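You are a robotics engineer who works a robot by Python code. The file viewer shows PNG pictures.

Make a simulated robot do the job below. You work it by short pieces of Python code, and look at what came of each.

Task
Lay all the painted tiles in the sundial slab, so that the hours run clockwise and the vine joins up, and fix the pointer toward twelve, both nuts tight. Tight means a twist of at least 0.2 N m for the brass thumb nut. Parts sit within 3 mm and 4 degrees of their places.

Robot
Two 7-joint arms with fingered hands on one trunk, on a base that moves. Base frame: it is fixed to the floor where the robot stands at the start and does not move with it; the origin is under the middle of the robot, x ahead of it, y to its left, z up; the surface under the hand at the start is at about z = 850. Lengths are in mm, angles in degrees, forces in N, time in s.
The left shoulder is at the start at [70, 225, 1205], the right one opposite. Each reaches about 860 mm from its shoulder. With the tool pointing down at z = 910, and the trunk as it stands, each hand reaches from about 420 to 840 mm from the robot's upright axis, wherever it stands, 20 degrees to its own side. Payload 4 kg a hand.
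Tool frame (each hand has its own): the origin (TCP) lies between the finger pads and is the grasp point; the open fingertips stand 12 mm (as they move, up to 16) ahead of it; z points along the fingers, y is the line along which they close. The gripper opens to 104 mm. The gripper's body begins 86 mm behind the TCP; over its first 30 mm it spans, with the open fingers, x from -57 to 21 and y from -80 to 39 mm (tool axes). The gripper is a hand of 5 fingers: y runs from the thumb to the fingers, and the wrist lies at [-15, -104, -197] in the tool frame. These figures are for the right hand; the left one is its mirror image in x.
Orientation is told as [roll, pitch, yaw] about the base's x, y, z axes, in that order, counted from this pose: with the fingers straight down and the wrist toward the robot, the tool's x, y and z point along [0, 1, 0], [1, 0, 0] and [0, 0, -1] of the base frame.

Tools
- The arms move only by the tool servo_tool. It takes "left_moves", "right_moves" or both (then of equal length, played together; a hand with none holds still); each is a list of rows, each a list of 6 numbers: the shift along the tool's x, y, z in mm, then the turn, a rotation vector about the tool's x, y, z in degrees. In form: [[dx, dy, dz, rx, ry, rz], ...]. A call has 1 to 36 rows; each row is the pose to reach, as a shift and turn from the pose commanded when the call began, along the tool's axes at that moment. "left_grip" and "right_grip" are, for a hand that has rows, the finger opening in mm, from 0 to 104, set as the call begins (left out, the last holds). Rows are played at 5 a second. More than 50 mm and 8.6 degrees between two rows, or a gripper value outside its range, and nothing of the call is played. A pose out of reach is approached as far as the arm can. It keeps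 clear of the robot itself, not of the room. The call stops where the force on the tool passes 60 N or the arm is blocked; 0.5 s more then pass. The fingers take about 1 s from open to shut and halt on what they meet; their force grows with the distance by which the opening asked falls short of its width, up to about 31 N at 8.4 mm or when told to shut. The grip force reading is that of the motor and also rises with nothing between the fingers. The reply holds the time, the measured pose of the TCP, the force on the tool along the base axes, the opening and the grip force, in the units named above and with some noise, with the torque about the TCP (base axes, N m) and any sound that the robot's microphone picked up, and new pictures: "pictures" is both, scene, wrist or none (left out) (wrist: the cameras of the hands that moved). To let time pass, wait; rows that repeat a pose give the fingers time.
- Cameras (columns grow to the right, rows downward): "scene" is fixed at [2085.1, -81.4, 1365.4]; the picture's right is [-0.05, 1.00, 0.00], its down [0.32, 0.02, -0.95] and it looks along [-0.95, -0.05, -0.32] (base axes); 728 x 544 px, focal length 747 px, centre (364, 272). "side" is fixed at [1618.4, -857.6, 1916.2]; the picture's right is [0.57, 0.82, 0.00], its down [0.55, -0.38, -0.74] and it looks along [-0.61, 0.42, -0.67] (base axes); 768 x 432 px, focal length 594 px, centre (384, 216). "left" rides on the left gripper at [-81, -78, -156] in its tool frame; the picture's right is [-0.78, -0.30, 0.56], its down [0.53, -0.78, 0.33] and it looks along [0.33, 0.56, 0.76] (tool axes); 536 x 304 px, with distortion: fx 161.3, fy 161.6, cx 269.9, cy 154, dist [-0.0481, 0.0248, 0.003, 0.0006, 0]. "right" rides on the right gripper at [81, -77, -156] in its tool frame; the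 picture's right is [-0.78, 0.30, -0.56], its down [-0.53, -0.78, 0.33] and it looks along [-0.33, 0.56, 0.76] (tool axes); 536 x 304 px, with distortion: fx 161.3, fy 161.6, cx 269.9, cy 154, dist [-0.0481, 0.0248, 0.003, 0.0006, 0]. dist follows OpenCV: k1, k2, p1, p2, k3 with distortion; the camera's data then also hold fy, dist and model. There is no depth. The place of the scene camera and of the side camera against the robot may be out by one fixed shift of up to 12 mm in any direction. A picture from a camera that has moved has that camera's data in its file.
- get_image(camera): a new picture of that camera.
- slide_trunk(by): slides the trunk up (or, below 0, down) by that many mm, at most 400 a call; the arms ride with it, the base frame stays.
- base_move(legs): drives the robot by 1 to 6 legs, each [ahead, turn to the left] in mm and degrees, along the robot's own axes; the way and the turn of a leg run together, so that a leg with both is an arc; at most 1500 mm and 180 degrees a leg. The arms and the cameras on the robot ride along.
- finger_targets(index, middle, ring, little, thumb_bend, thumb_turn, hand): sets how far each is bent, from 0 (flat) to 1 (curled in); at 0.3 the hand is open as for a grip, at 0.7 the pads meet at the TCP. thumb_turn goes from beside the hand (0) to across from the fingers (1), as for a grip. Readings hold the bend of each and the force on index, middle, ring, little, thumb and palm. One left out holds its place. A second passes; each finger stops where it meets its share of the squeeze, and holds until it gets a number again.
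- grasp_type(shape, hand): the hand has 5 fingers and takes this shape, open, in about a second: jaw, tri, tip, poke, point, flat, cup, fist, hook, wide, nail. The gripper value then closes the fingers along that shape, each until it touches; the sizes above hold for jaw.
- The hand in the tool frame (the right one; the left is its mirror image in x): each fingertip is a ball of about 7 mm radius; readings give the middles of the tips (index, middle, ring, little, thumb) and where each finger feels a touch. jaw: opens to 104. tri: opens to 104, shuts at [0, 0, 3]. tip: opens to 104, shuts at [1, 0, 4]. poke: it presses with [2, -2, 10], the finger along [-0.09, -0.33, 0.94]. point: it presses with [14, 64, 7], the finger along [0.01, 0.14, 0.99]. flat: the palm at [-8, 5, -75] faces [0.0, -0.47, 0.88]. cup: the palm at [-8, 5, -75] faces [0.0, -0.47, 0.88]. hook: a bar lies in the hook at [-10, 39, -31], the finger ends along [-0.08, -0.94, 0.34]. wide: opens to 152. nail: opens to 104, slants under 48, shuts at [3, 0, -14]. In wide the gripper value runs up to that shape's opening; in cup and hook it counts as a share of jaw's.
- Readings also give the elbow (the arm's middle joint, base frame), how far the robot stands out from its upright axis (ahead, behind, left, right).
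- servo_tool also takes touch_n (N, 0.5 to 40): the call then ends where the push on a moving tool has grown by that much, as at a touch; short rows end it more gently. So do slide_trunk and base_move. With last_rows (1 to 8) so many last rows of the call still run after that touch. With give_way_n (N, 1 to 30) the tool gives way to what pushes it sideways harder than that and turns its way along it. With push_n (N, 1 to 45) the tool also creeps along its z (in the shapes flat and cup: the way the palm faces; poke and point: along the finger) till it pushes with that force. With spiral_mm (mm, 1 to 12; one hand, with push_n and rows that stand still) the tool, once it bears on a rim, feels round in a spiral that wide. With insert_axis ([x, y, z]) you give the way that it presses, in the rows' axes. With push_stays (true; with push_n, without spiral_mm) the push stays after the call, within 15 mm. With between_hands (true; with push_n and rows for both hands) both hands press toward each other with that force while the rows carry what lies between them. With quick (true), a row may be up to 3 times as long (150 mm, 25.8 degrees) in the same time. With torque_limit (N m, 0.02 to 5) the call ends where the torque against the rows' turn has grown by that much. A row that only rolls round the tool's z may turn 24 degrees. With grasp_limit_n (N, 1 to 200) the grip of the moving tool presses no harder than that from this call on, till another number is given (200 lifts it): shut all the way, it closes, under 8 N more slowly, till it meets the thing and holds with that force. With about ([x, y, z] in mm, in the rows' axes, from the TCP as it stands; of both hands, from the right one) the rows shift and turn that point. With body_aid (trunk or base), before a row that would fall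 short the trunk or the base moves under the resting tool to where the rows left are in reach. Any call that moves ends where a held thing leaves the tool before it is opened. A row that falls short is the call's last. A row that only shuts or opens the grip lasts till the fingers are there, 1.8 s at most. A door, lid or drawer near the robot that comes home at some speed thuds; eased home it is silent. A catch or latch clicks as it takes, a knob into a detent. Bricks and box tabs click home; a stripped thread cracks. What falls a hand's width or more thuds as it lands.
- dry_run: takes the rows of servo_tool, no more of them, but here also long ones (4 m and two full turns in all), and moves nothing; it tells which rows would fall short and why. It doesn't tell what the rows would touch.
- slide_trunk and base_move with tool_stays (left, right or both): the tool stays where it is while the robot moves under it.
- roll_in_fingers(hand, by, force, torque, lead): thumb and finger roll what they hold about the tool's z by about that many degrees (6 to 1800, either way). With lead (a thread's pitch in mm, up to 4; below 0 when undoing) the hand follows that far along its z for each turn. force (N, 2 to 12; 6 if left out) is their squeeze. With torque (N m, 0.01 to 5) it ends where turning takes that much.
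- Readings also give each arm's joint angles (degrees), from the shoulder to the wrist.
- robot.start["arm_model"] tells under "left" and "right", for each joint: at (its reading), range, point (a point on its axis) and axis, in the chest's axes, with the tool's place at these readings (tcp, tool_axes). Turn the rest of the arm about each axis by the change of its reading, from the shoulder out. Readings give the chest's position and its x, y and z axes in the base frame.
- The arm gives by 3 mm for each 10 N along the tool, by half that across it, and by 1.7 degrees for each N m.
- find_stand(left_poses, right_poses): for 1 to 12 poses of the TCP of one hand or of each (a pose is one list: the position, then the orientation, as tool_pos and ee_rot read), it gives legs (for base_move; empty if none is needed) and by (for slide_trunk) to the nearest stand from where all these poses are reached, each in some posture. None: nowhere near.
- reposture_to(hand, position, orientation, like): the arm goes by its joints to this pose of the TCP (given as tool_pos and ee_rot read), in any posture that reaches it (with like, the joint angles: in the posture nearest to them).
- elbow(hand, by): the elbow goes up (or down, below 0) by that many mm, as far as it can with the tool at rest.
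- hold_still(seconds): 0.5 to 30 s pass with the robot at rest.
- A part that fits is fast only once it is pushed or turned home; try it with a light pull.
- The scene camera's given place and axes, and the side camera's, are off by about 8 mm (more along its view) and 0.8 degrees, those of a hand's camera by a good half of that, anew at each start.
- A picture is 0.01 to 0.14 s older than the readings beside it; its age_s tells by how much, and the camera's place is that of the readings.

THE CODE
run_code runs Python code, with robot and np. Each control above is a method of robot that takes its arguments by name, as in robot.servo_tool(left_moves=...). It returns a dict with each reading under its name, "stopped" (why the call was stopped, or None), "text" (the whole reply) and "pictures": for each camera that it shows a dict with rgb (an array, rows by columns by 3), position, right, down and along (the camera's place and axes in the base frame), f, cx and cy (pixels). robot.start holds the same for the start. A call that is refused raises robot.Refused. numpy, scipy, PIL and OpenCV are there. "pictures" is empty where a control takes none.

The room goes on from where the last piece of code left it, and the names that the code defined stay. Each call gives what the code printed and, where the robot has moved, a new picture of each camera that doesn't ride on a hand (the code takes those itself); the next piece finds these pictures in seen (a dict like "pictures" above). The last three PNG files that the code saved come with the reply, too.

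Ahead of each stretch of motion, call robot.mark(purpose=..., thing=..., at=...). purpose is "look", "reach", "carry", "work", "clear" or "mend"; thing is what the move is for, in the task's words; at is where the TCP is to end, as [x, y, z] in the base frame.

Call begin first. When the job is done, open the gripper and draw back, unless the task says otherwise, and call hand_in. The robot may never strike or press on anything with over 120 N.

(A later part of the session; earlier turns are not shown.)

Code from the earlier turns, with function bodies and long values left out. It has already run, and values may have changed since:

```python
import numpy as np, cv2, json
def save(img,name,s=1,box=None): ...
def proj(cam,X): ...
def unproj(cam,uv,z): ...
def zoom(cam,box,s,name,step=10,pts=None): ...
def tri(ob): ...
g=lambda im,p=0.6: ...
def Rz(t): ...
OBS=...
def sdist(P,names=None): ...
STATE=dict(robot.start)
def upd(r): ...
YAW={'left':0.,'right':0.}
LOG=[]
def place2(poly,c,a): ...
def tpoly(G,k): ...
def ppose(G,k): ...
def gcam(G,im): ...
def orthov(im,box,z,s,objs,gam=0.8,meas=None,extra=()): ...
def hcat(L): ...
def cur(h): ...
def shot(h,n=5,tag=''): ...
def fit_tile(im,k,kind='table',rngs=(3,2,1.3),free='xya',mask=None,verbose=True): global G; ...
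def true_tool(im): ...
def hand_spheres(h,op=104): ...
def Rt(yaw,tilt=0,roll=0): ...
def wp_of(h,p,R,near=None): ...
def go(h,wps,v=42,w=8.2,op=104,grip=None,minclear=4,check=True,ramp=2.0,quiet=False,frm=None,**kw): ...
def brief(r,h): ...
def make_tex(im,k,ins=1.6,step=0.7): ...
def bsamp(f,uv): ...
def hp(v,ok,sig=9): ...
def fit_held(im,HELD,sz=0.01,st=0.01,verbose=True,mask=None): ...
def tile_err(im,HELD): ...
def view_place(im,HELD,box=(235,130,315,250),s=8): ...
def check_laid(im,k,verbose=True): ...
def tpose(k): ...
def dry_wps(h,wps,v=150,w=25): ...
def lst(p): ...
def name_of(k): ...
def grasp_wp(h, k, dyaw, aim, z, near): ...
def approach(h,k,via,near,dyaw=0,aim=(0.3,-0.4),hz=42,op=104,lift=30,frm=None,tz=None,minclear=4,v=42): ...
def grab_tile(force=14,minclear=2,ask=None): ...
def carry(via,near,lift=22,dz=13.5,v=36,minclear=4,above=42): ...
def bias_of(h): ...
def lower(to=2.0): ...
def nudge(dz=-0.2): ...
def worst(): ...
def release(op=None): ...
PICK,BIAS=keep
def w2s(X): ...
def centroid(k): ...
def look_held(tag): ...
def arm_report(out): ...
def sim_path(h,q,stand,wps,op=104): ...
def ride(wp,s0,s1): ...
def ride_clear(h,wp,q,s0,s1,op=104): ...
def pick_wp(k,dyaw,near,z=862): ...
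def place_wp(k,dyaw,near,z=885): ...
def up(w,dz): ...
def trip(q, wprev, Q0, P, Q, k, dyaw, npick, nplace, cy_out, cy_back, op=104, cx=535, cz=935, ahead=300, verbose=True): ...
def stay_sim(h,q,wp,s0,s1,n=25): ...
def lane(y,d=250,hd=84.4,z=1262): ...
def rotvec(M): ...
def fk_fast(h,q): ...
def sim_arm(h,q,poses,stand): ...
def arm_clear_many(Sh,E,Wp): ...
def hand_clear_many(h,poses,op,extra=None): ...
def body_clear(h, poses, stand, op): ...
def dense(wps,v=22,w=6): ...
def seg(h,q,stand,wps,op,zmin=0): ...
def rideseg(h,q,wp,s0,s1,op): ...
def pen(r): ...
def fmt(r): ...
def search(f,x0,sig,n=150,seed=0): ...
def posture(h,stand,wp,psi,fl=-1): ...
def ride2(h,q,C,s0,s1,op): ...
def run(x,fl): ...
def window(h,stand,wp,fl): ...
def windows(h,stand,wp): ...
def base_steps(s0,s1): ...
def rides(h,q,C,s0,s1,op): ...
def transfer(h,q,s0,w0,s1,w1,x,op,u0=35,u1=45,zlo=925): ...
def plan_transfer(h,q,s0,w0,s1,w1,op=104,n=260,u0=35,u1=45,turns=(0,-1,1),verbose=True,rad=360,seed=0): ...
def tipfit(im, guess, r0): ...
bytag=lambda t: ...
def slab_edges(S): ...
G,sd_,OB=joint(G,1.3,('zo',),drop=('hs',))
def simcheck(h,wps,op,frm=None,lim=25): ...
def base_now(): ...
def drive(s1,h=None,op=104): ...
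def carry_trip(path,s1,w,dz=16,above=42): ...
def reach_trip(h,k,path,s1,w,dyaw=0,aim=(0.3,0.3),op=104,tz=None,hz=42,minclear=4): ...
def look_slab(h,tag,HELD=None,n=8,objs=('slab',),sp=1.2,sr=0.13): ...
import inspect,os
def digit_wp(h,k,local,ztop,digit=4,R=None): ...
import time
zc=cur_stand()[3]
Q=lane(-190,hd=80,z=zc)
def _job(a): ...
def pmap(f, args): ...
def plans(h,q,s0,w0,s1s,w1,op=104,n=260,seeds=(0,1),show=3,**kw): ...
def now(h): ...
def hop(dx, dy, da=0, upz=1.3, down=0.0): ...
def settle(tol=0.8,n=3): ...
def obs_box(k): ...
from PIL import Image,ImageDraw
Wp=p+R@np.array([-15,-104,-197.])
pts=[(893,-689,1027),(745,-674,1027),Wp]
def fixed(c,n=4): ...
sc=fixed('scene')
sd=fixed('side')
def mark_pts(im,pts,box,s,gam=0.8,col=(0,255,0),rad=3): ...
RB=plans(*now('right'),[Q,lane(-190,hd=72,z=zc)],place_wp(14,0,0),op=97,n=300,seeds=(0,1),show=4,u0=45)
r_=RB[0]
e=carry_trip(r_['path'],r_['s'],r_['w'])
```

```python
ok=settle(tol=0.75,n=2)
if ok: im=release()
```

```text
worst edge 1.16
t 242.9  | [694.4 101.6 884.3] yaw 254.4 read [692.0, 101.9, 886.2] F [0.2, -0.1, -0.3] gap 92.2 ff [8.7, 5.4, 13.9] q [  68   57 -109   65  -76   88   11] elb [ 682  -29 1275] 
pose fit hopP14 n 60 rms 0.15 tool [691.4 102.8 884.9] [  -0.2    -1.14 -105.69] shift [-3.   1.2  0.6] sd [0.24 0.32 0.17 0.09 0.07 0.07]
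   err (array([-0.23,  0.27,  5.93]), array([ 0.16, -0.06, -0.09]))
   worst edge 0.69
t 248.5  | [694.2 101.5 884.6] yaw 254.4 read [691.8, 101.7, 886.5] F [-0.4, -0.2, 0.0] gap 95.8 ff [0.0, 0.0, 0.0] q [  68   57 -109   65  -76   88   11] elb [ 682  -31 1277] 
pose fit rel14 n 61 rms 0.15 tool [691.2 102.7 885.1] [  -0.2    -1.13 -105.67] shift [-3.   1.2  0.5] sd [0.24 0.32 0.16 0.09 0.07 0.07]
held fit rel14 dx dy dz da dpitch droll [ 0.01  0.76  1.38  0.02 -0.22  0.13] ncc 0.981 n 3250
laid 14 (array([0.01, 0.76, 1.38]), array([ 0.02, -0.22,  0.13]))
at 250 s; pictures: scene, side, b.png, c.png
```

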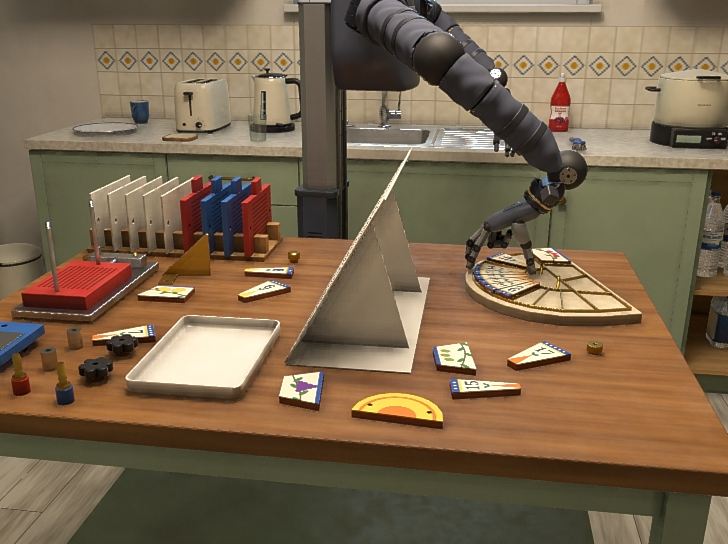

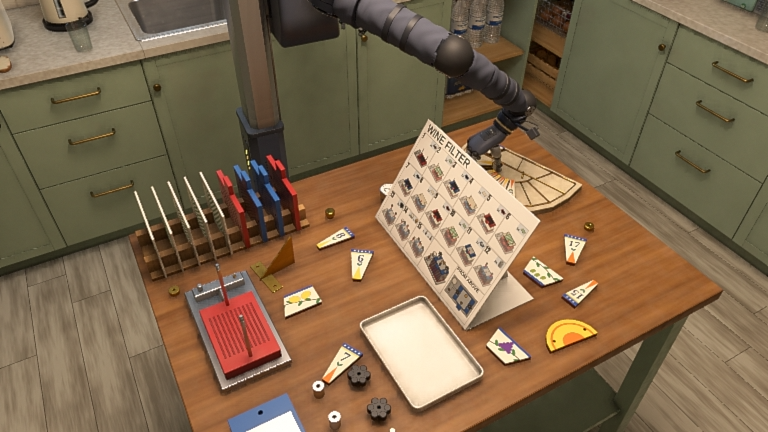

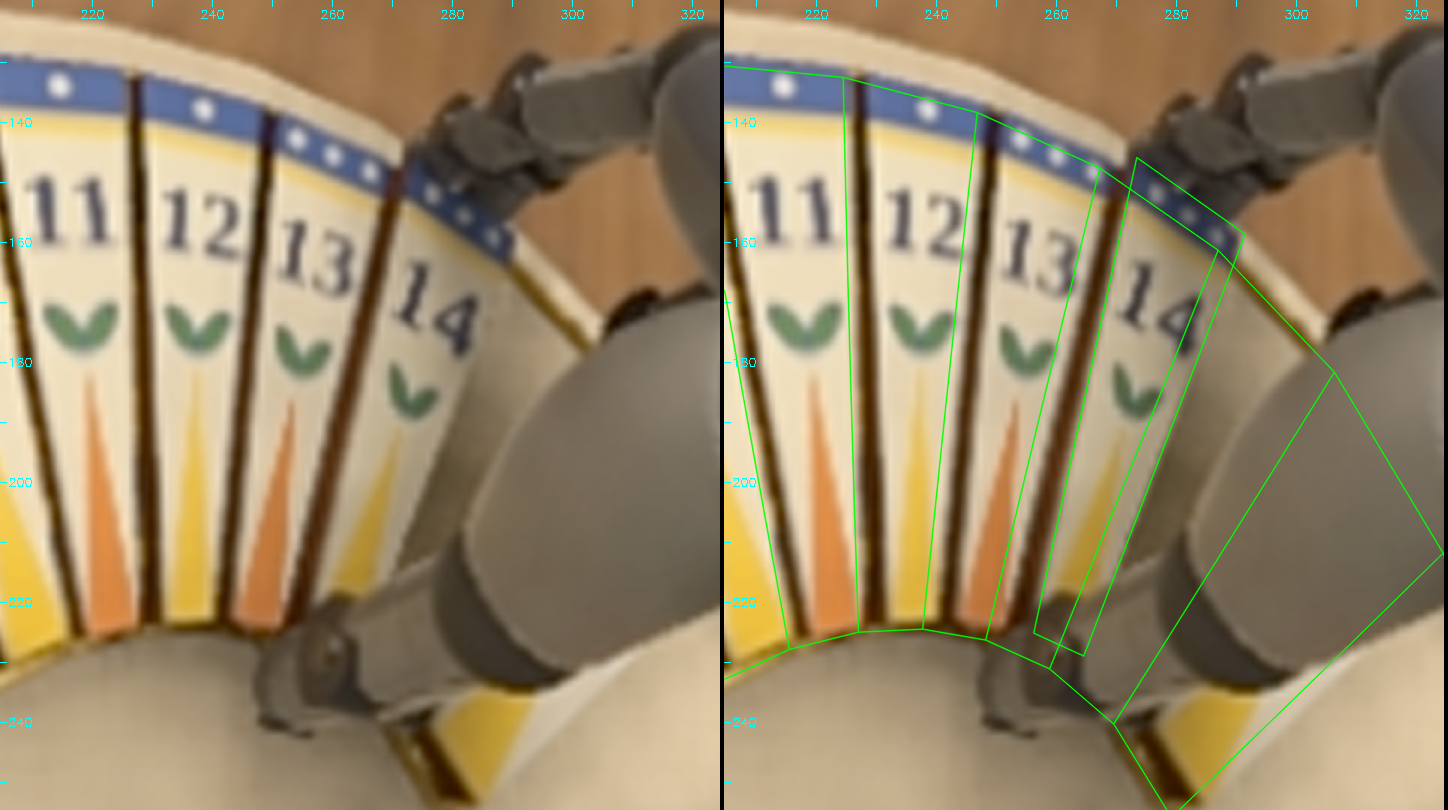

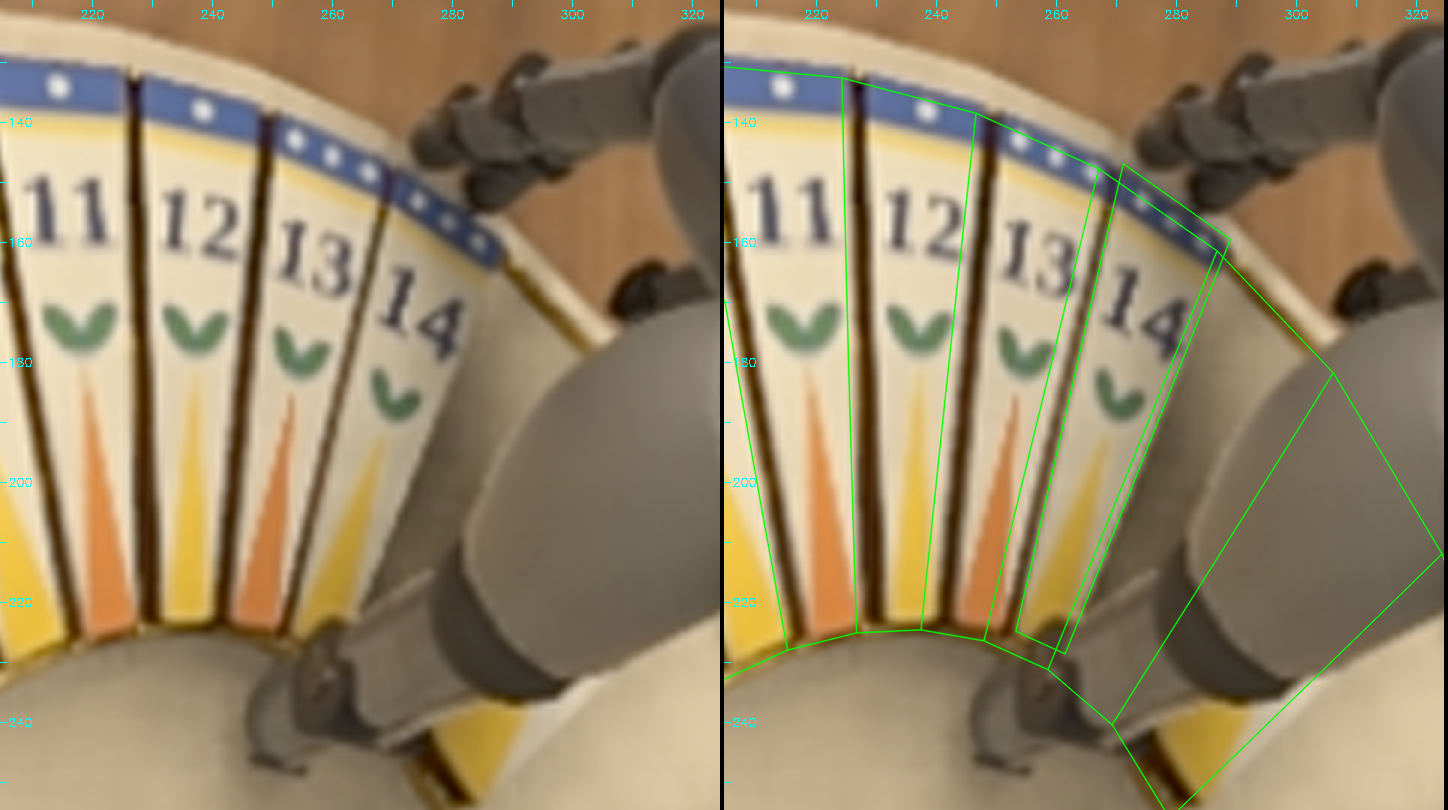

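```python
tags={q['tag']:q for q in LOG}
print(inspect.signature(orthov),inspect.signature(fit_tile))
imh=tags['hover14']
print('before',tpose(7),tpose('lemon'))
M7=fit_tile(imh,7,rngs=(4,2.5,1.5,1.3)); ML=fit_tile(imh,'lemon',rngs=(4,2.5,1.5,1.3))
print(tpoly(G,7),tpoly(G,'lemon'))
sd=fixed('side',8); sc=fixed('scene',8)
box=(920,1120,-650,-450)
save(hcat([orthov(imh,box,G['zt']+10,3.4,[('table',7)],0.8,[M7]),orthov(sd,box,G['zt']+10,3.4,[('table',7)],0.8)]),'a.png')
save(hcat([zoom(g(imh['rgb'],0.7),(270,200,390,304),6,None),zoom(g(sd['rgb'],0.7),(295,330,405,432),6,None)]),'b.png')
save(zoom(g(sc['rgb'],0.7),(50,305,190,400),9,None),'c.png')
```

```text
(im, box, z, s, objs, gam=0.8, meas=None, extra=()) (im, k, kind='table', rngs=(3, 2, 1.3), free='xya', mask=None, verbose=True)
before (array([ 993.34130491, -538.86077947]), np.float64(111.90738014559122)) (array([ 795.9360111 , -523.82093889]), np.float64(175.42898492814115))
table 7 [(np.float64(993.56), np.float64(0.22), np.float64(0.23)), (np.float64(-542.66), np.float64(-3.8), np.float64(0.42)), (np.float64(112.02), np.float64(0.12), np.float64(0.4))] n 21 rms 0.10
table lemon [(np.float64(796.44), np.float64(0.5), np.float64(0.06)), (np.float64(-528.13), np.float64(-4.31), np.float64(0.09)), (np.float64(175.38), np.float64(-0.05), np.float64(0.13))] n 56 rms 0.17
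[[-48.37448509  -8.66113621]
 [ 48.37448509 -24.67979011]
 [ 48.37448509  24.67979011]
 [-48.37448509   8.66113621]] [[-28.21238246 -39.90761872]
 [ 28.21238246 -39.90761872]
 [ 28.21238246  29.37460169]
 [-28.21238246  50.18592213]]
at 254 s; pictures: a.png, b.png, c.png
```

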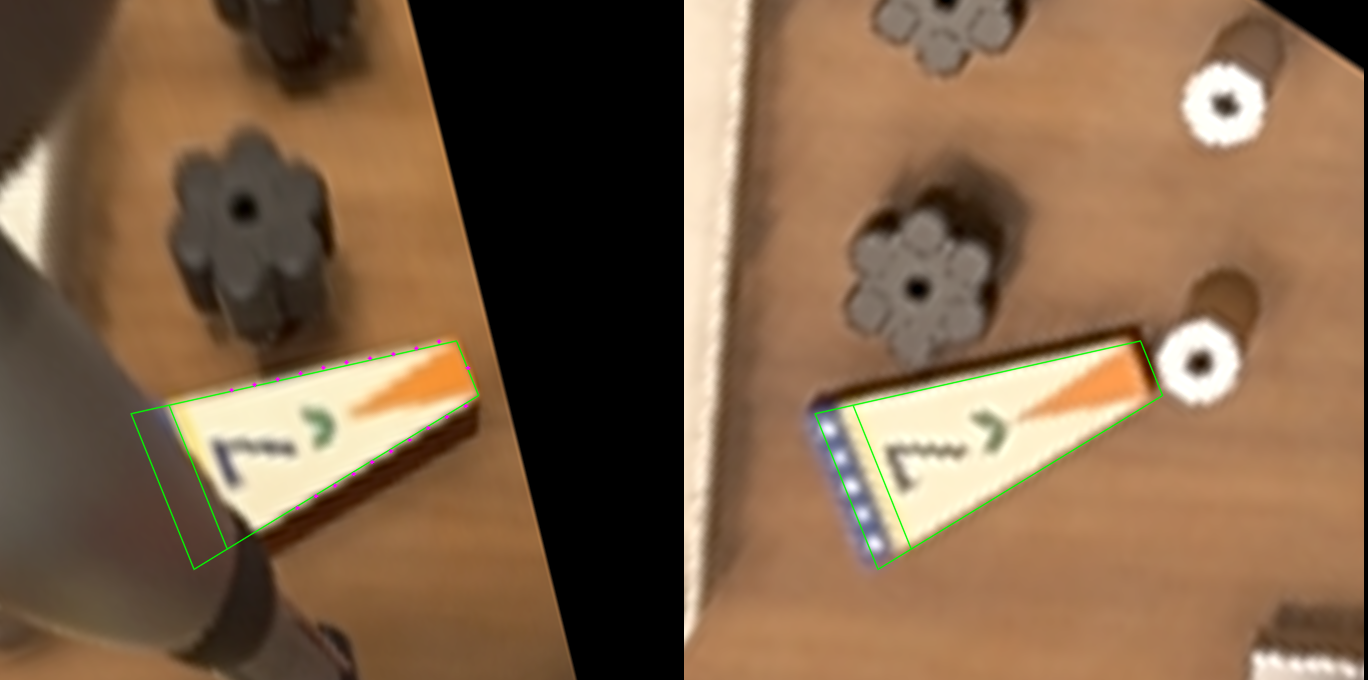

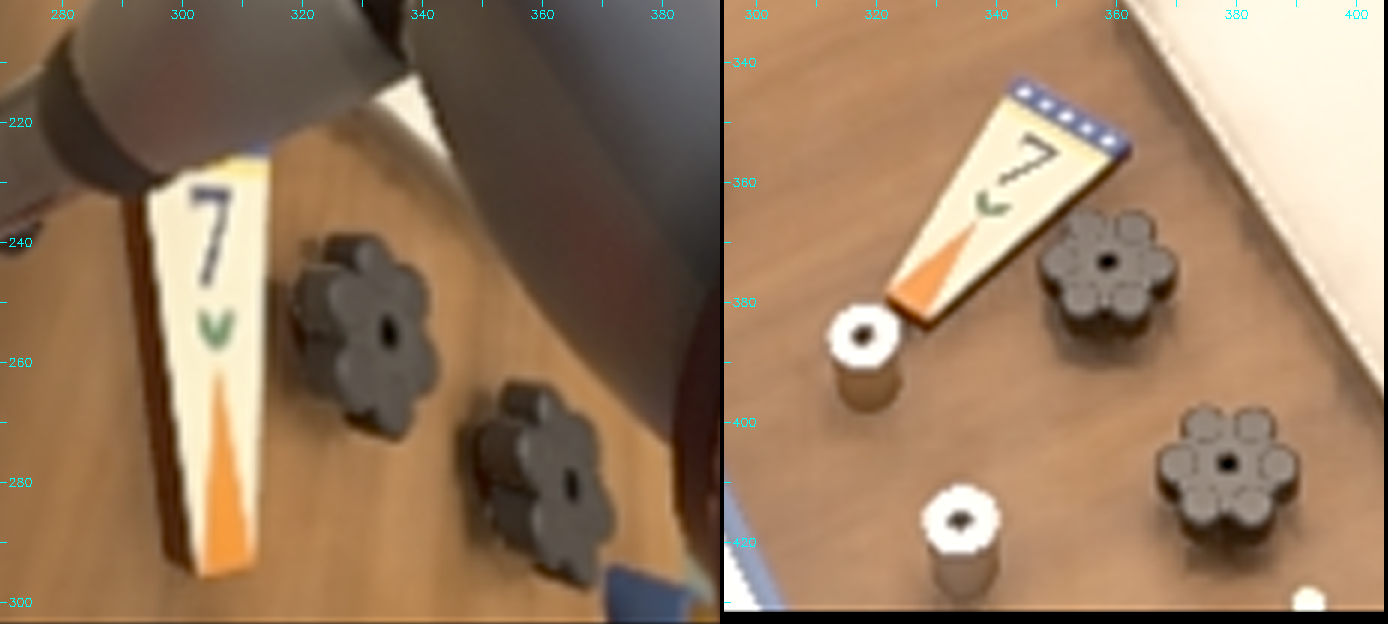

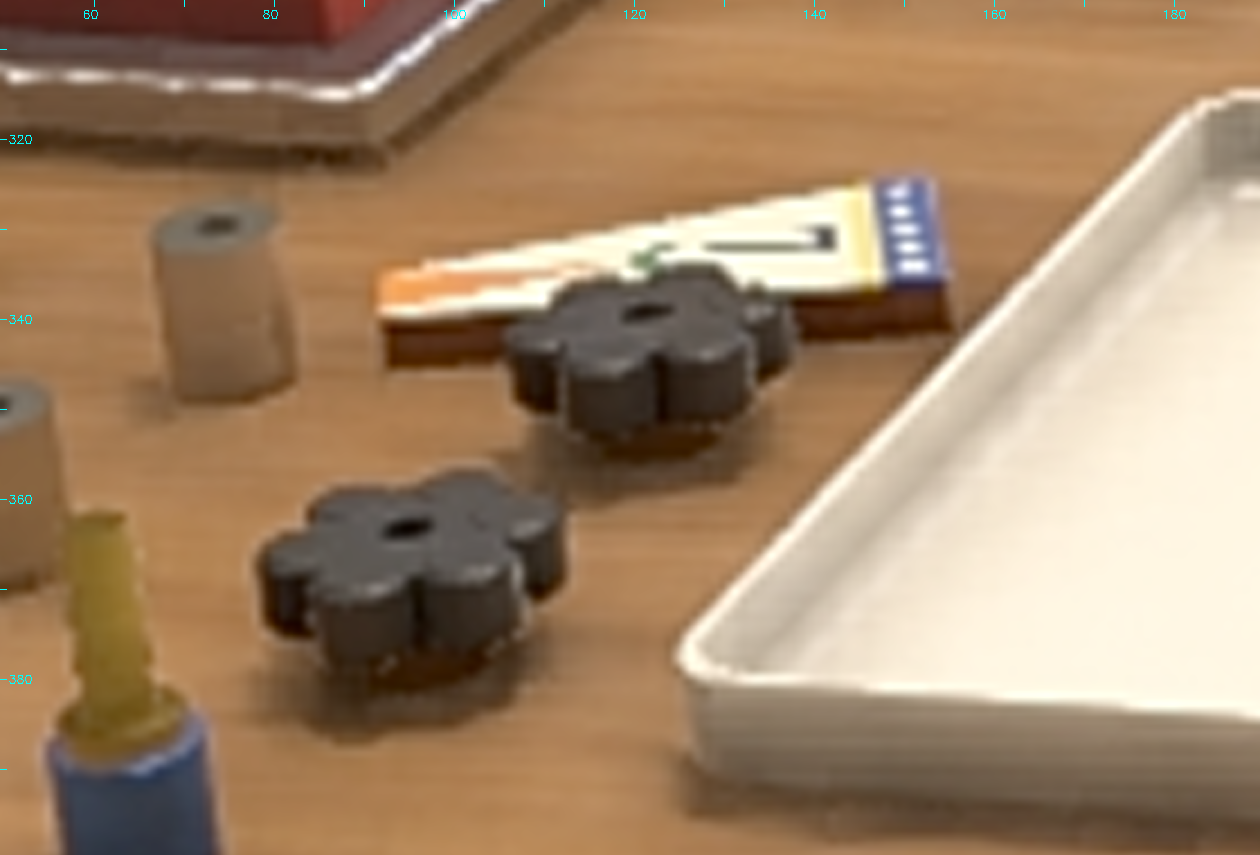

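```python
print(ppose(G,7),ppose(G,'lemon'),ppose(G,8),ppose(G,6))
t0=time.time()
w7=grasp_wp('right',7,-90,(-7,26),875,0)[:3]; print(w7)
S=[lane(-400,hd=60,z=zc),lane(-440,hd=60,z=zc),lane(-400,hd=45,z=zc),lane(-440,hd=72,z=zc)]
RA=plans(*now('right'),S,w7,op=104,n=250,seeds=(0,),u0=25,show=4)
print(time.time()-t0)
```

```text
(array([825.3702688 , 177.71564047]), np.float64(-17.92107486968871)) (array([831.64069487, 269.29839542]), np.float64(102.93322765545116)) (array([810.82930019, 147.43285756]), np.float64(-35.05018502657754)) (array([830.28571049, 216.65548259]), np.float64(2.20664293297105))
(array([ 966.83426854, -545.92464481,  875.        ]), np.float64(22.02360533425957), -1.0)
[131, -440, 72, 1351] cost 48 yaw 254->382 [581, 30, 931, 258, 436, 41, 931, 298, 723, -378, 1003, 339]
    m22(J6) arm 59 card hand 26 stud2 body 161 err 1 dq 7 n 10 q [71, 42, -115, 117, -95, 93, 42]
    m90(J0) arm 71 card hand 49 rackfoot body 99 err 0 dq 0 n 6 q [71, 42, -115, 117, -95, 93, 42]
    m14(J6) arm 45 rod2 hand 28 rack body 149 err 1 dq 14 n 20 q [40, 84, -137, 49, -95, -27, -110]
[135, -400, 45, 1351] cost 49 yaw 254->22 [578, 1, 977, 225, 448, 85, 1001, 210, 720, -387, 929, 124]
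    m24(J6) arm 57 card hand 26 stud2 body 171 err 1 dq 6 n 11 q [76, 67, -104, 115, -66, 66, 85]
    m90(J0) arm 65 card hand 40 rack body 99 err 0 dq 0 n 9 q [76, 67, -104, 115, -66, 66, 85]
    m14(J7) arm 45 rod2 hand 29 rack body 189 err 1 dq 9 n 18 q [58, 68, -109, 46, -32, 12, 146]
[135, -400, 60, 1351] cost 51 yaw 254->22 [533, 22, 946, 220, 427, 88, 941, 230, 778, -296, 925, 126]
    m24(J6) arm 56 card hand 26 stud2 body 199 err 1 dq 7 n 10 q [71, 54, -106, 106, -71, 70, 72]
    m90(J0) arm 58 card hand 54 gauge body 99 err 0 dq 0 n 7 q [71, 54, -106, 106, -71, 70, 72]
    m37(J4) arm 45 rod2 hand 27 card body 213 err 1 dq 14 n 22 q [39, 83, -110, 49, 45, 15, 85]
[131, -440, 60, 1351] cost 57 yaw 254->22 [570, 38, 940, 227, 410, 113, 994, 221, 639, -286, 926, 146]
    m25(J6) arm 56 card hand 27 stud2 body 178 err 1 dq 6 n 11 q [75, 56, -103, 109, -66, 70, 82]
    m90(J0) arm 80 card hand 78 card body 99 err 0 dq 0 n 8 q [75, 56, -103, 109, -66, 70, 82]
    m39(J7) arm 45 rod2 hand 36 tray body 191 err 1 dq 20 n 20 q [34, 82, -96, 52, 17, 8, 107]
50.4686393737793
at 256 s; pictures: none, as the robot has not moved
```

```python
t0=time.time()
for r_ in RA[:2]:
    print('--- from',r_['s'])
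    r_['next']=plans('right',r_['q'],r_['s'],r_['w'],[lane(0,hd=84.4,z=zc),lane(-60,hd=84.4,z=zc),lane(40,hd=70,z=zc),lane(60,hd=55,z=zc)],place_wp(7,-90,0),op=50,n=220,seeds=(0,),show=3)
print(time.time()-t0)
```

```text
--- from (np.float64(131.1634957976729), np.float64(-440.0), 72, 1351.0)
[178, 40, 70, 1351] cost 50 yaw 382->252 [796, -400, 997, 353, 560, -235, 939, 285, 638, 266, 981, 263]
    m14(J5) arm 45 rod2 hand 26 knob1 body 227 err 1 dq 12 n 17 q [87, 53, -128, 109, -90, 87, 23]
    m90(J0) arm 77 card hand 27 card body 99 err 0 dq 0 n 12 q [87, 53, -128, 109, -90, 87, 23]
    m23(J6) arm 133 card hand 44 stud1 body 244 err 1 dq 4 n 10 q [76, 60, -126, 62, -74, 82, -5]
[168, -60, 84, 1351] cost 50 yaw 382->252 [791, -384, 1009, 361, 526, -178, 965, 283, 612, 267, 985, 286]
    m14(J6) arm 45 rod2 hand 26 knob1 body 220 err 1 dq 11 n 19 q [80, 47, -112, 103, -87, 97, 26]
    m90(J0) arm 80 card hand 58 card body 99 err 0 dq 0 n 8 q [80, 47, -112, 103, -87, 97, 26]
    m16(J6) arm 121 card hand 47 stud1 body 240 err 1 dq 6 n 12 q [65, 66, -116, 49, -70, 85, -10]
[174, 0, 84, 1351] cost 51 yaw 382->252 [788, -420, 1007, 350, 541, -197, 958, 285, 596, 289, 995, 281]
    m15(J5) arm 45 rod2 hand 26 knob1 body 220 err 1 dq 11 n 18 q [87, 48, -124, 105, -85, 91, 24]
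    m90(J0) arm 81 card hand 46 card body 99 err 0 dq 0 n 9 q [87, 48, -124, 105, -85, 91, 24]
    m20(J6) arm 140 table hand 49 stud1 body 238 err 1 dq 5 n 12 q [76, 74, -133, 62, -67, 77, -8]
--- from (np.float64(135.0492358953361), np.float64(-400.0), 45, 1351.0)
[174, 0, 84, 1351] cost 54 yaw 22->252 [797, -431, 992, 94, 530, -340, 971, 171, 660, 237, 953, 210]
    m15(J7) arm 45 rod2 hand 26 knob1 body 185 err 1 dq 9 n 17 q [83, 66, -117, 113, -63, 57, 83]
    m90(J0) arm 58 card hand 33 racktab body 99 err 0 dq 0 n 12 q [83, 66, -117, 113, -63, 57, 83]
    m27(J6) arm 139 card hand 34 stud1 body 191 err 1 dq 6 n 14 q [70, 75, -125, 62, -70, 79, -7]
[168, -60, 84, 1351] cost 55 yaw 22->252 [798, -428, 985, 90, 491, -309, 985, 174, 619, 188, 958, 215]
    m15(J7) arm 45 rod2 hand 26 knob1 body 159 err 1 dq 9 n 18 q [84, 59, -117, 117, -65, 55, 91]
    m90(J0) arm 81 card hand 62 rack body 99 err 0 dq 0 n 11 q [84, 59, -117, 117, -65, 55, 91]
    m25(J6) arm 125 card hand 36 stud1 body 161 err 1 dq 7 n 14 q [69, 65, -123, 49, -66, 84, -11]
[178, 40, 70, 1351] cost 57 yaw 22->252 [749, -443, 982, 100, 490, -309, 1010, 179, 643, 273, 990, 212]
    m15(J7) arm 45 rod2 hand 26 knob1 body 144 err 1 dq 9 n 18 q [84, 59, -111, 118, -65, 62, 90]
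    m90(J0) arm 88 card hand 64 rack body 99 err 0 dq 0 n 14 q [84, 59, -111, 118, -65, 62, 90]
    m20(J6) arm 123 card hand 46 stud1 body 153 err 1 dq 6 n 13 q [71, 62, -118, 62, -78, 85, -4]
123.45811176300049
at 256 s; pictures: none, as the robot has not moved
```

```python
r_=RA[0]; im=reach_trip('right',7,r_['path'],r_['s'],r_['w'],dyaw=-90,aim=(-7,26),op=52,tz=11,hz=44)
print(STATE['right_fingertips'])
save(zoom(g(im['rgb'],0.8),(130,40,400,260),5,None),'b.png')
```

```text
rows 11 clear (23.0, 'stud2', 0.0) t 259.3  | [434.8  38.6 926. ] yaw 298.5 read [433.0, 40.7, 929.3] F [0.3, -0.5, -0.5] gap 95.8 ff [0.1, 0.1, 0.0] q [  71   41 -114  117  -95   94   42] elb [ 633   41 1263] 
legs [[0, 4.3], [-250.9, 0], [0, -12.2]] -> [129.9, -437.7, 72.5]  edge dist 251
   sim m11(J3) arm 45 rod2 hand 71 rackfoot body 145 err 1 dq 21 n 19 q [55, 92, -144, 55, -104, -23, -110]
rows 17 clear (18.1, 'knob1', 0.99) t 268.2  | [ 965.4 -544.8  906.4] yaw 381.8 read [964.4, -543.5, 909.2] F [-0.2, -0.9, -0.1] gap 50.7 ff [0.1, 0.0, 0.1] q [  60   92 -147   55 -105  -22 -110] elb [ 680 -546 1342] 
table 7 [(np.float64(992.08), np.float64(-1.48), np.float64(0.15)), (np.float64(-541.68), np.float64(0.99), np.float64(0.16)), (np.float64(111.63), np.float64(-0.4), np.float64(0.36))] n 26 rms 0.08
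[[9.2, 32.5, 4.6], [-8.0, 33.2, 4.3], [-25.0, -6.7, -54.2], [-35.9, -8.2, -60.8], [0.2, -34.0, 3.0]]
at 268 s; pictures: scene, side, a.png, b.png
```

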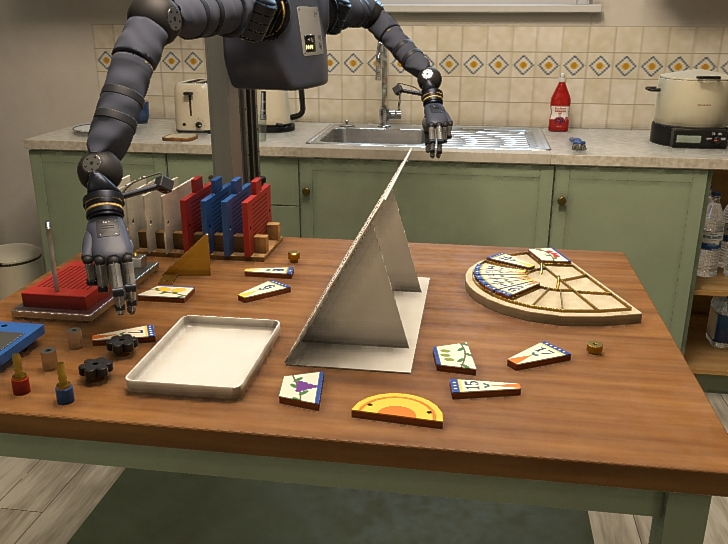

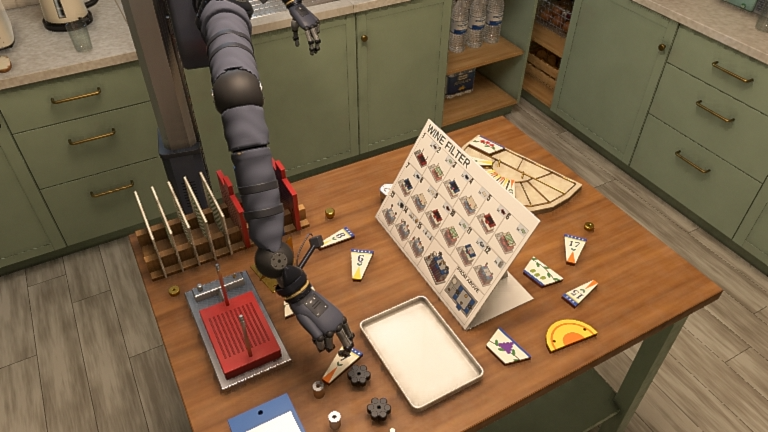

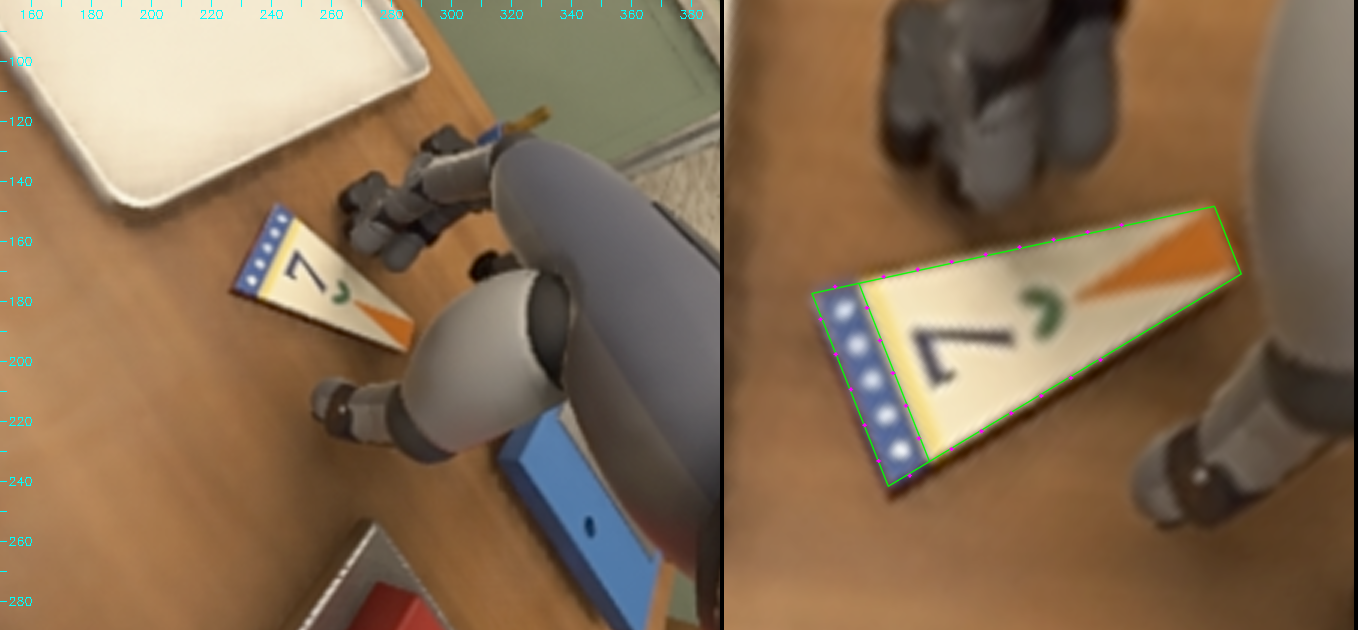

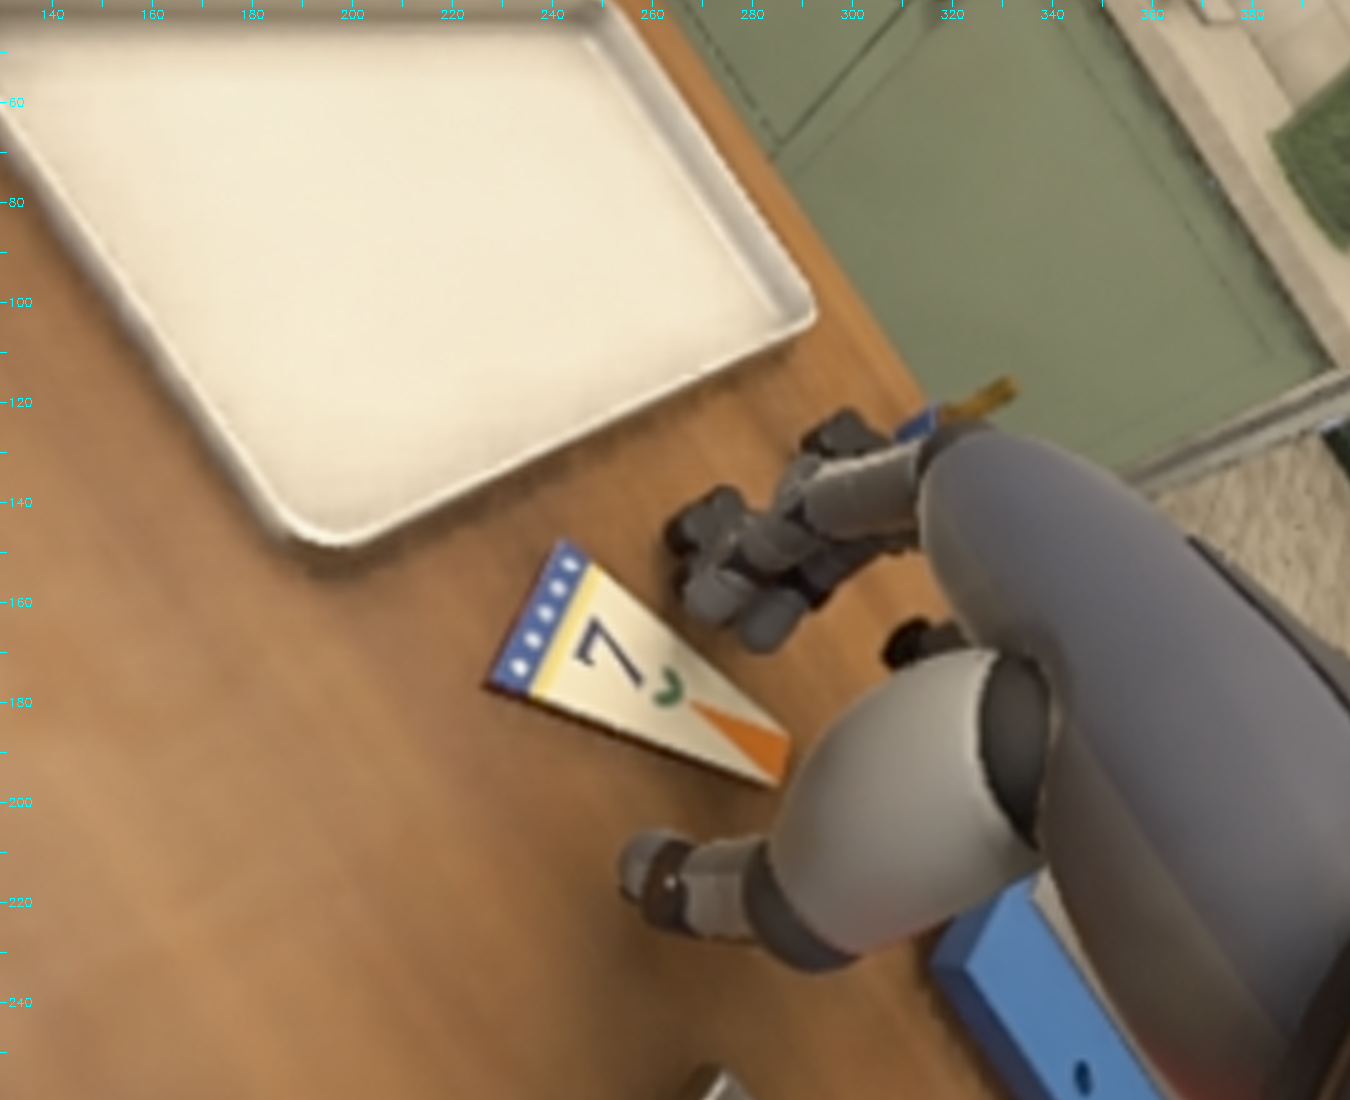

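```python
h='right'; w=lambda z,ay=27:grasp_wp(h,7,-90,(-7,ay),z,YAW[h])
robot.mark(purpose='work',thing='hour tile 7',at=lst(w(872.5,49)[0]))
r=go(h,[w(884),w(868.5)],v=4.6,ramp=1.3,touch_n=2.0,frm=true_tool(im),op=52,minclear=1,check=False)
zz=cur(h)[0][2]-G['zt']; print(zz,r.get('right_touch'))
assert r['stopped'] and abs(zz-21)<3.5
r=upd(robot.servo_tool(right_moves=[[0,-y,0,0,0,0] for y in (2,6,11,16,20,22)],push_n=3.5)); brief(r,h)
im2=shot(h,6,'drag7')
d=Rt(YAW[h])@np.array([0,-21,0.]); G['x7']+=d[0]; G['y7']+=d[1]
M=fit_tile(im2,7,rngs=(5,3,1.5,1.3)); x,y=G['x7'],G['y7']
save(hcat([zoom(g(im2['rgb'],0.8),(150,80,390,290),3,None),orthov(im2,(x-75,x+75,y-75,y+75),G['zt']+G['th'],4.2,[('table',7)],0.8,[M])]),'a.png')
```

```text
rows 10 clear (12.4, 'knob1', 0.5) t 270.9 stopped in row 10 (right hand): the force on the tool changed by as much as was asked; the | [ 965.3 -546.4  872.7] yaw 382.0 read [965.5, -545.3, 874.0] F [0.6, -0.7, 0.2] gap 50.7 ff [0.1, 0.2, 0.1] q [  35   83 -135   48  -92  -28 -110] elb [ 686 -518 1304] 
21.235081211450392 None
t 272.6  | [ 946.2 -552.9  872.4] yaw 381.8 read [946.3, -551.7, 873.0] F [0.6, 0.1, 3.9] gap 52.9 ff [0.1, 3.7, 0.0] q [  35   86 -134   55  -85  -28 -121] elb [ 686 -524 1318] 
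table 7 [(np.float64(967.28), np.float64(-5.3), np.float64(1.44)), (np.float64(-551.79), np.float64(-2.31), np.float64(0.33)), (np.float64(112.99), np.float64(1.36), np.float64(2.19))] n 6 rms 0.06
at 273 s; pictures: scene, side, a.png
```

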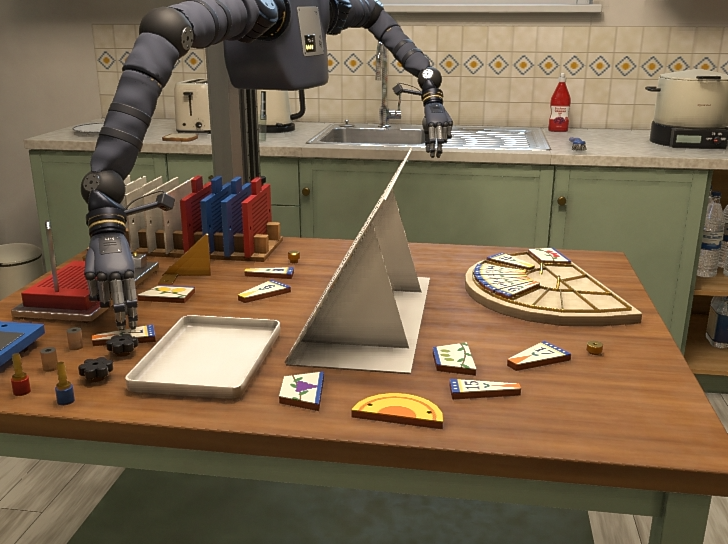

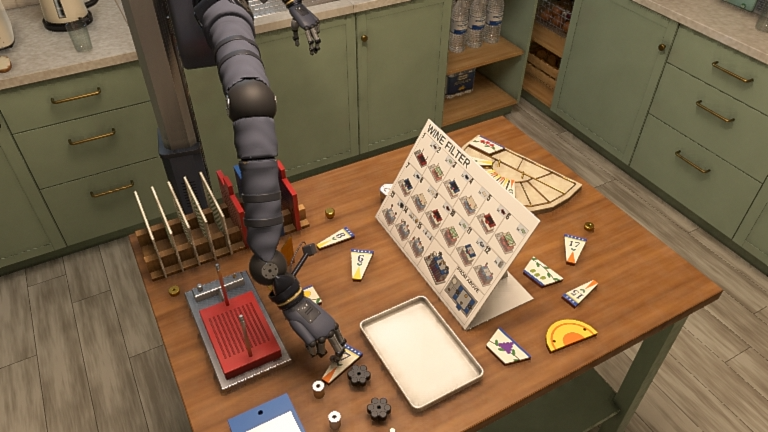

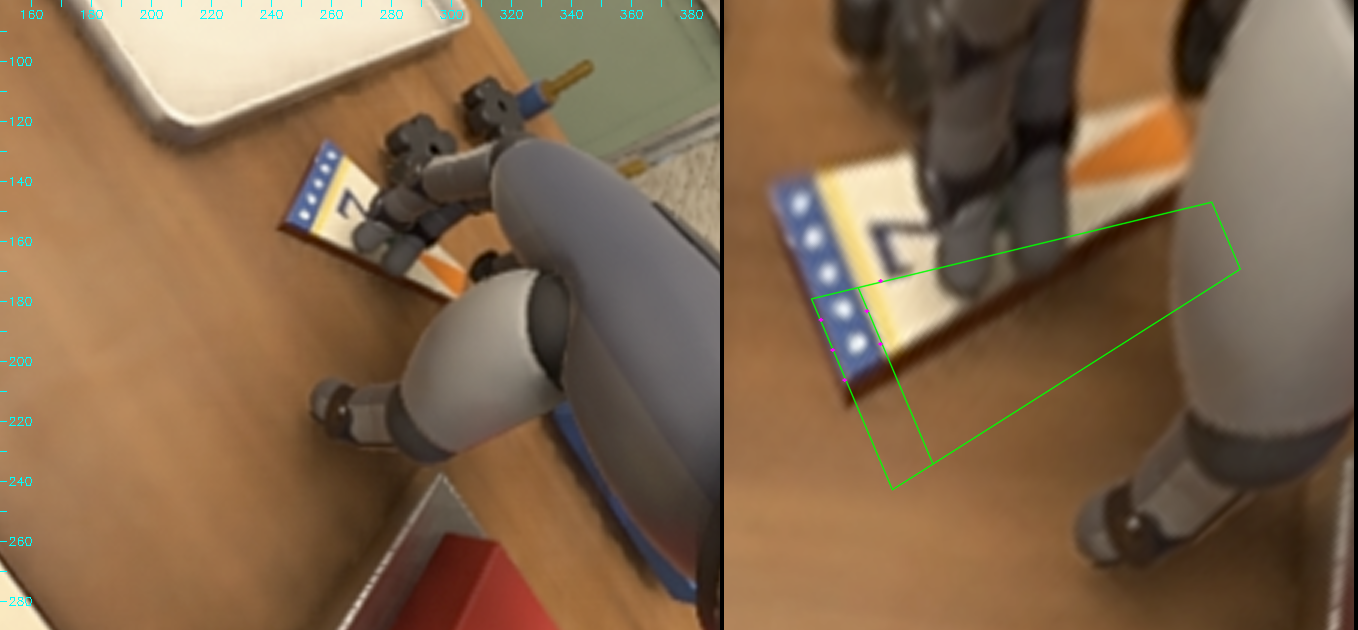

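```python
G['x7'],G['y7'],G['a7']=992.08,-541.68,111.63
M=fit_tile(im2,7,rngs=(4,2.5,1.5,1.3))
sd=fixed('side',6)
save(hcat([zoom(g(im2['rgb'],0.6),(265,95,335,165),10,None),zoom(g(sd['rgb'],0.6),(305,340,385,410),9,None)]),'a.png')
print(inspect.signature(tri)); print(np.round(hand_spheres('right',40),1))
```

```text
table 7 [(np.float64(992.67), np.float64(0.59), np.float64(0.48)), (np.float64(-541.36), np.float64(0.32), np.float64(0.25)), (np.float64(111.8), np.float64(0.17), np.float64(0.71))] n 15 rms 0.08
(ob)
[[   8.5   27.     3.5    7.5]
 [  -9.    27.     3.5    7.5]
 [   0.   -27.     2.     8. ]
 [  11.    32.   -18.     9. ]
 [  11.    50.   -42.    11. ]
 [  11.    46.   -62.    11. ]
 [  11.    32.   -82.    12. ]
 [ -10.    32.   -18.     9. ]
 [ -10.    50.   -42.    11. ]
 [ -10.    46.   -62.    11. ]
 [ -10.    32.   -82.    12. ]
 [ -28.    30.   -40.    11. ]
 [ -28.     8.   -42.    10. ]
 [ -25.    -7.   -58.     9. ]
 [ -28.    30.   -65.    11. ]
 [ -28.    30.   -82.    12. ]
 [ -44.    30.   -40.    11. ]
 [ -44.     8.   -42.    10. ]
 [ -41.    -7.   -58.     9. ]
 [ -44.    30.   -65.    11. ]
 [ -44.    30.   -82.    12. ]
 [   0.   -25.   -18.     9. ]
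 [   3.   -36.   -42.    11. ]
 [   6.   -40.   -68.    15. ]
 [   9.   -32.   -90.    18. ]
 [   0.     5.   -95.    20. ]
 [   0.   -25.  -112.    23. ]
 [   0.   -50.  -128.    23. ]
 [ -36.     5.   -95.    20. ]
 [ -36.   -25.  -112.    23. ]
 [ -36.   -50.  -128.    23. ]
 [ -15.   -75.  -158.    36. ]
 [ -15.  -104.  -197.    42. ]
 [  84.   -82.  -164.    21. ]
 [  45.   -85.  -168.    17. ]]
at 273 s; pictures: a.png
```

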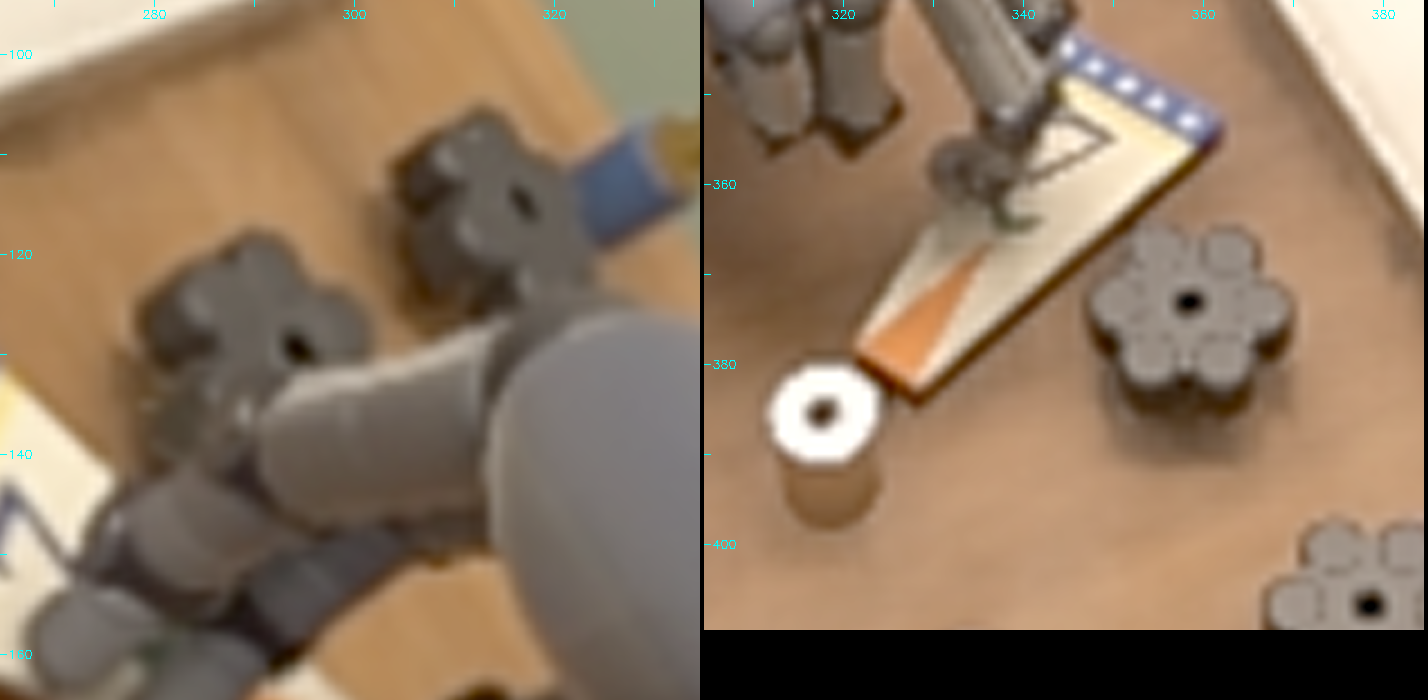

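```python
c2=gcam(G,im2); ch=gcam(G,tags['hover14']); cs=gcam(G,sd); cc=gcam(G,sc)
print(tri([(c2,(294.2,129.2)),(ch,(334.3,255.0))]))
print(tri([(cs,(358.4,372.9)),(cc,(121.3,339.1))]), tri([(cs,(317.6,385.2)),(cc,(73.6,329.6))]))
def loc7(P,c=None): 
    c=c or (G['x7'],G['y7'],G['a7']); return np.round(Rz(-np.radians(c[2]))[:2,:2]@(np.array(P[:2])-c[:2]),1)
for z in (869,871,873,875):
    print(z,loc7(unproj(c2,(294.2,129.2),z)),loc7(unproj(ch,(334.3,255.0),z),(993.56,-542.66,112.0)),loc7(unproj(cs,(358.4,372.9),z),(993.34,-538.86,111.9)))
print([loc7(unproj(cs,(317.6,385.2),z),(993.34,-538.86,111.9)) for z in (879,882)])
```

```text
(array([1049.76620565, -524.22514824,  868.24354821]), [array([-0.1,  0. ]), array([0.1, 0. ])])
(array([1041.59600284, -522.96733048,  873.93408813]), [array([-0. ,  0.2]), array([ 0.2, -0.1])]) (array([1023.18857073, -606.25843211,  879.66919263]), [array([-0.,  0.]), array([ 0., -0.])])
869 [ -4.9 -58.6] [ -3.8 -57.8] [ -0.4 -48.6]
871 [ -3.7 -56.2] [ -3.5 -55.1] [ -1.4 -49.4]
873 [ -2.5 -53.8] [ -3.2 -52.3] [ -2.4 -50.2]
875 [ -1.2 -51.4] [ -2.9 -49.6] [ -3.5 -51. ]
[array([-73.3,  -2.2]), array([-74.7,  -3.6])]
at 273 s; pictures: none, as the robot has not moved
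```

```python
def cyl(c,r,z0,z1):
    A=[[np.cos(a),np.sin(a),0,-(np.cos(a)*c[0]+np.sin(a)*c[1]+r)] for a in np.arange(16)*np.pi/8]
    return np.array(A+[[0,0,-1,z0],[0,0,1,-z1]],float)
def l2w(k,p): return place2(np.array([p],float),(G[f'x{k}'],G[f'y{k}']),G[f'a{k}'])[0]
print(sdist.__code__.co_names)
OLD={k:OBS[k] for k in ('knob1','sp1')}
OBS['knob1']=cyl(l2w(7,(-2.5,-51.3)),22.5,850,874.5); OBS['sp1']=cyl(l2w(7,(-74,-3)),10.8,850,881)
w=grasp_wp(h,7,-90,(38,4.5),862.5,YAW[h]); print(w,hand_clear_many(h,[(w[0],Rt(w[1]))],40))
w0=wp_of(h,*true_tool(im2))
im=approach(h,7,[(w0[0]*0.7+w[0]*0.3+[0,0,20],)+w0[1:]],near=YAW[h],dyaw=-90,aim=(38,4.5),hz=27,op=40,lift=8,frm=true_tool(im2),tz=11,minclear=2,v=16)
```

```text
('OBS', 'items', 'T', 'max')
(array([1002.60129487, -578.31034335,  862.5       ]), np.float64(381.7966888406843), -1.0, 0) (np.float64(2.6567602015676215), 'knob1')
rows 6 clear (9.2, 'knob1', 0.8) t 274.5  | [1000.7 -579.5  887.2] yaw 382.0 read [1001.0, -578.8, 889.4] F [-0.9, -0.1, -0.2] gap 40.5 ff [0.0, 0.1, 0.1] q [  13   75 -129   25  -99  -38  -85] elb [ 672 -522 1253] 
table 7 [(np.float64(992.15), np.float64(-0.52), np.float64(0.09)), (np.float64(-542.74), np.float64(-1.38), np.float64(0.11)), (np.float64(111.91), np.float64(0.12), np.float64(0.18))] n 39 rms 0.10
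at 274 s; pictures: scene, side, a.png
```

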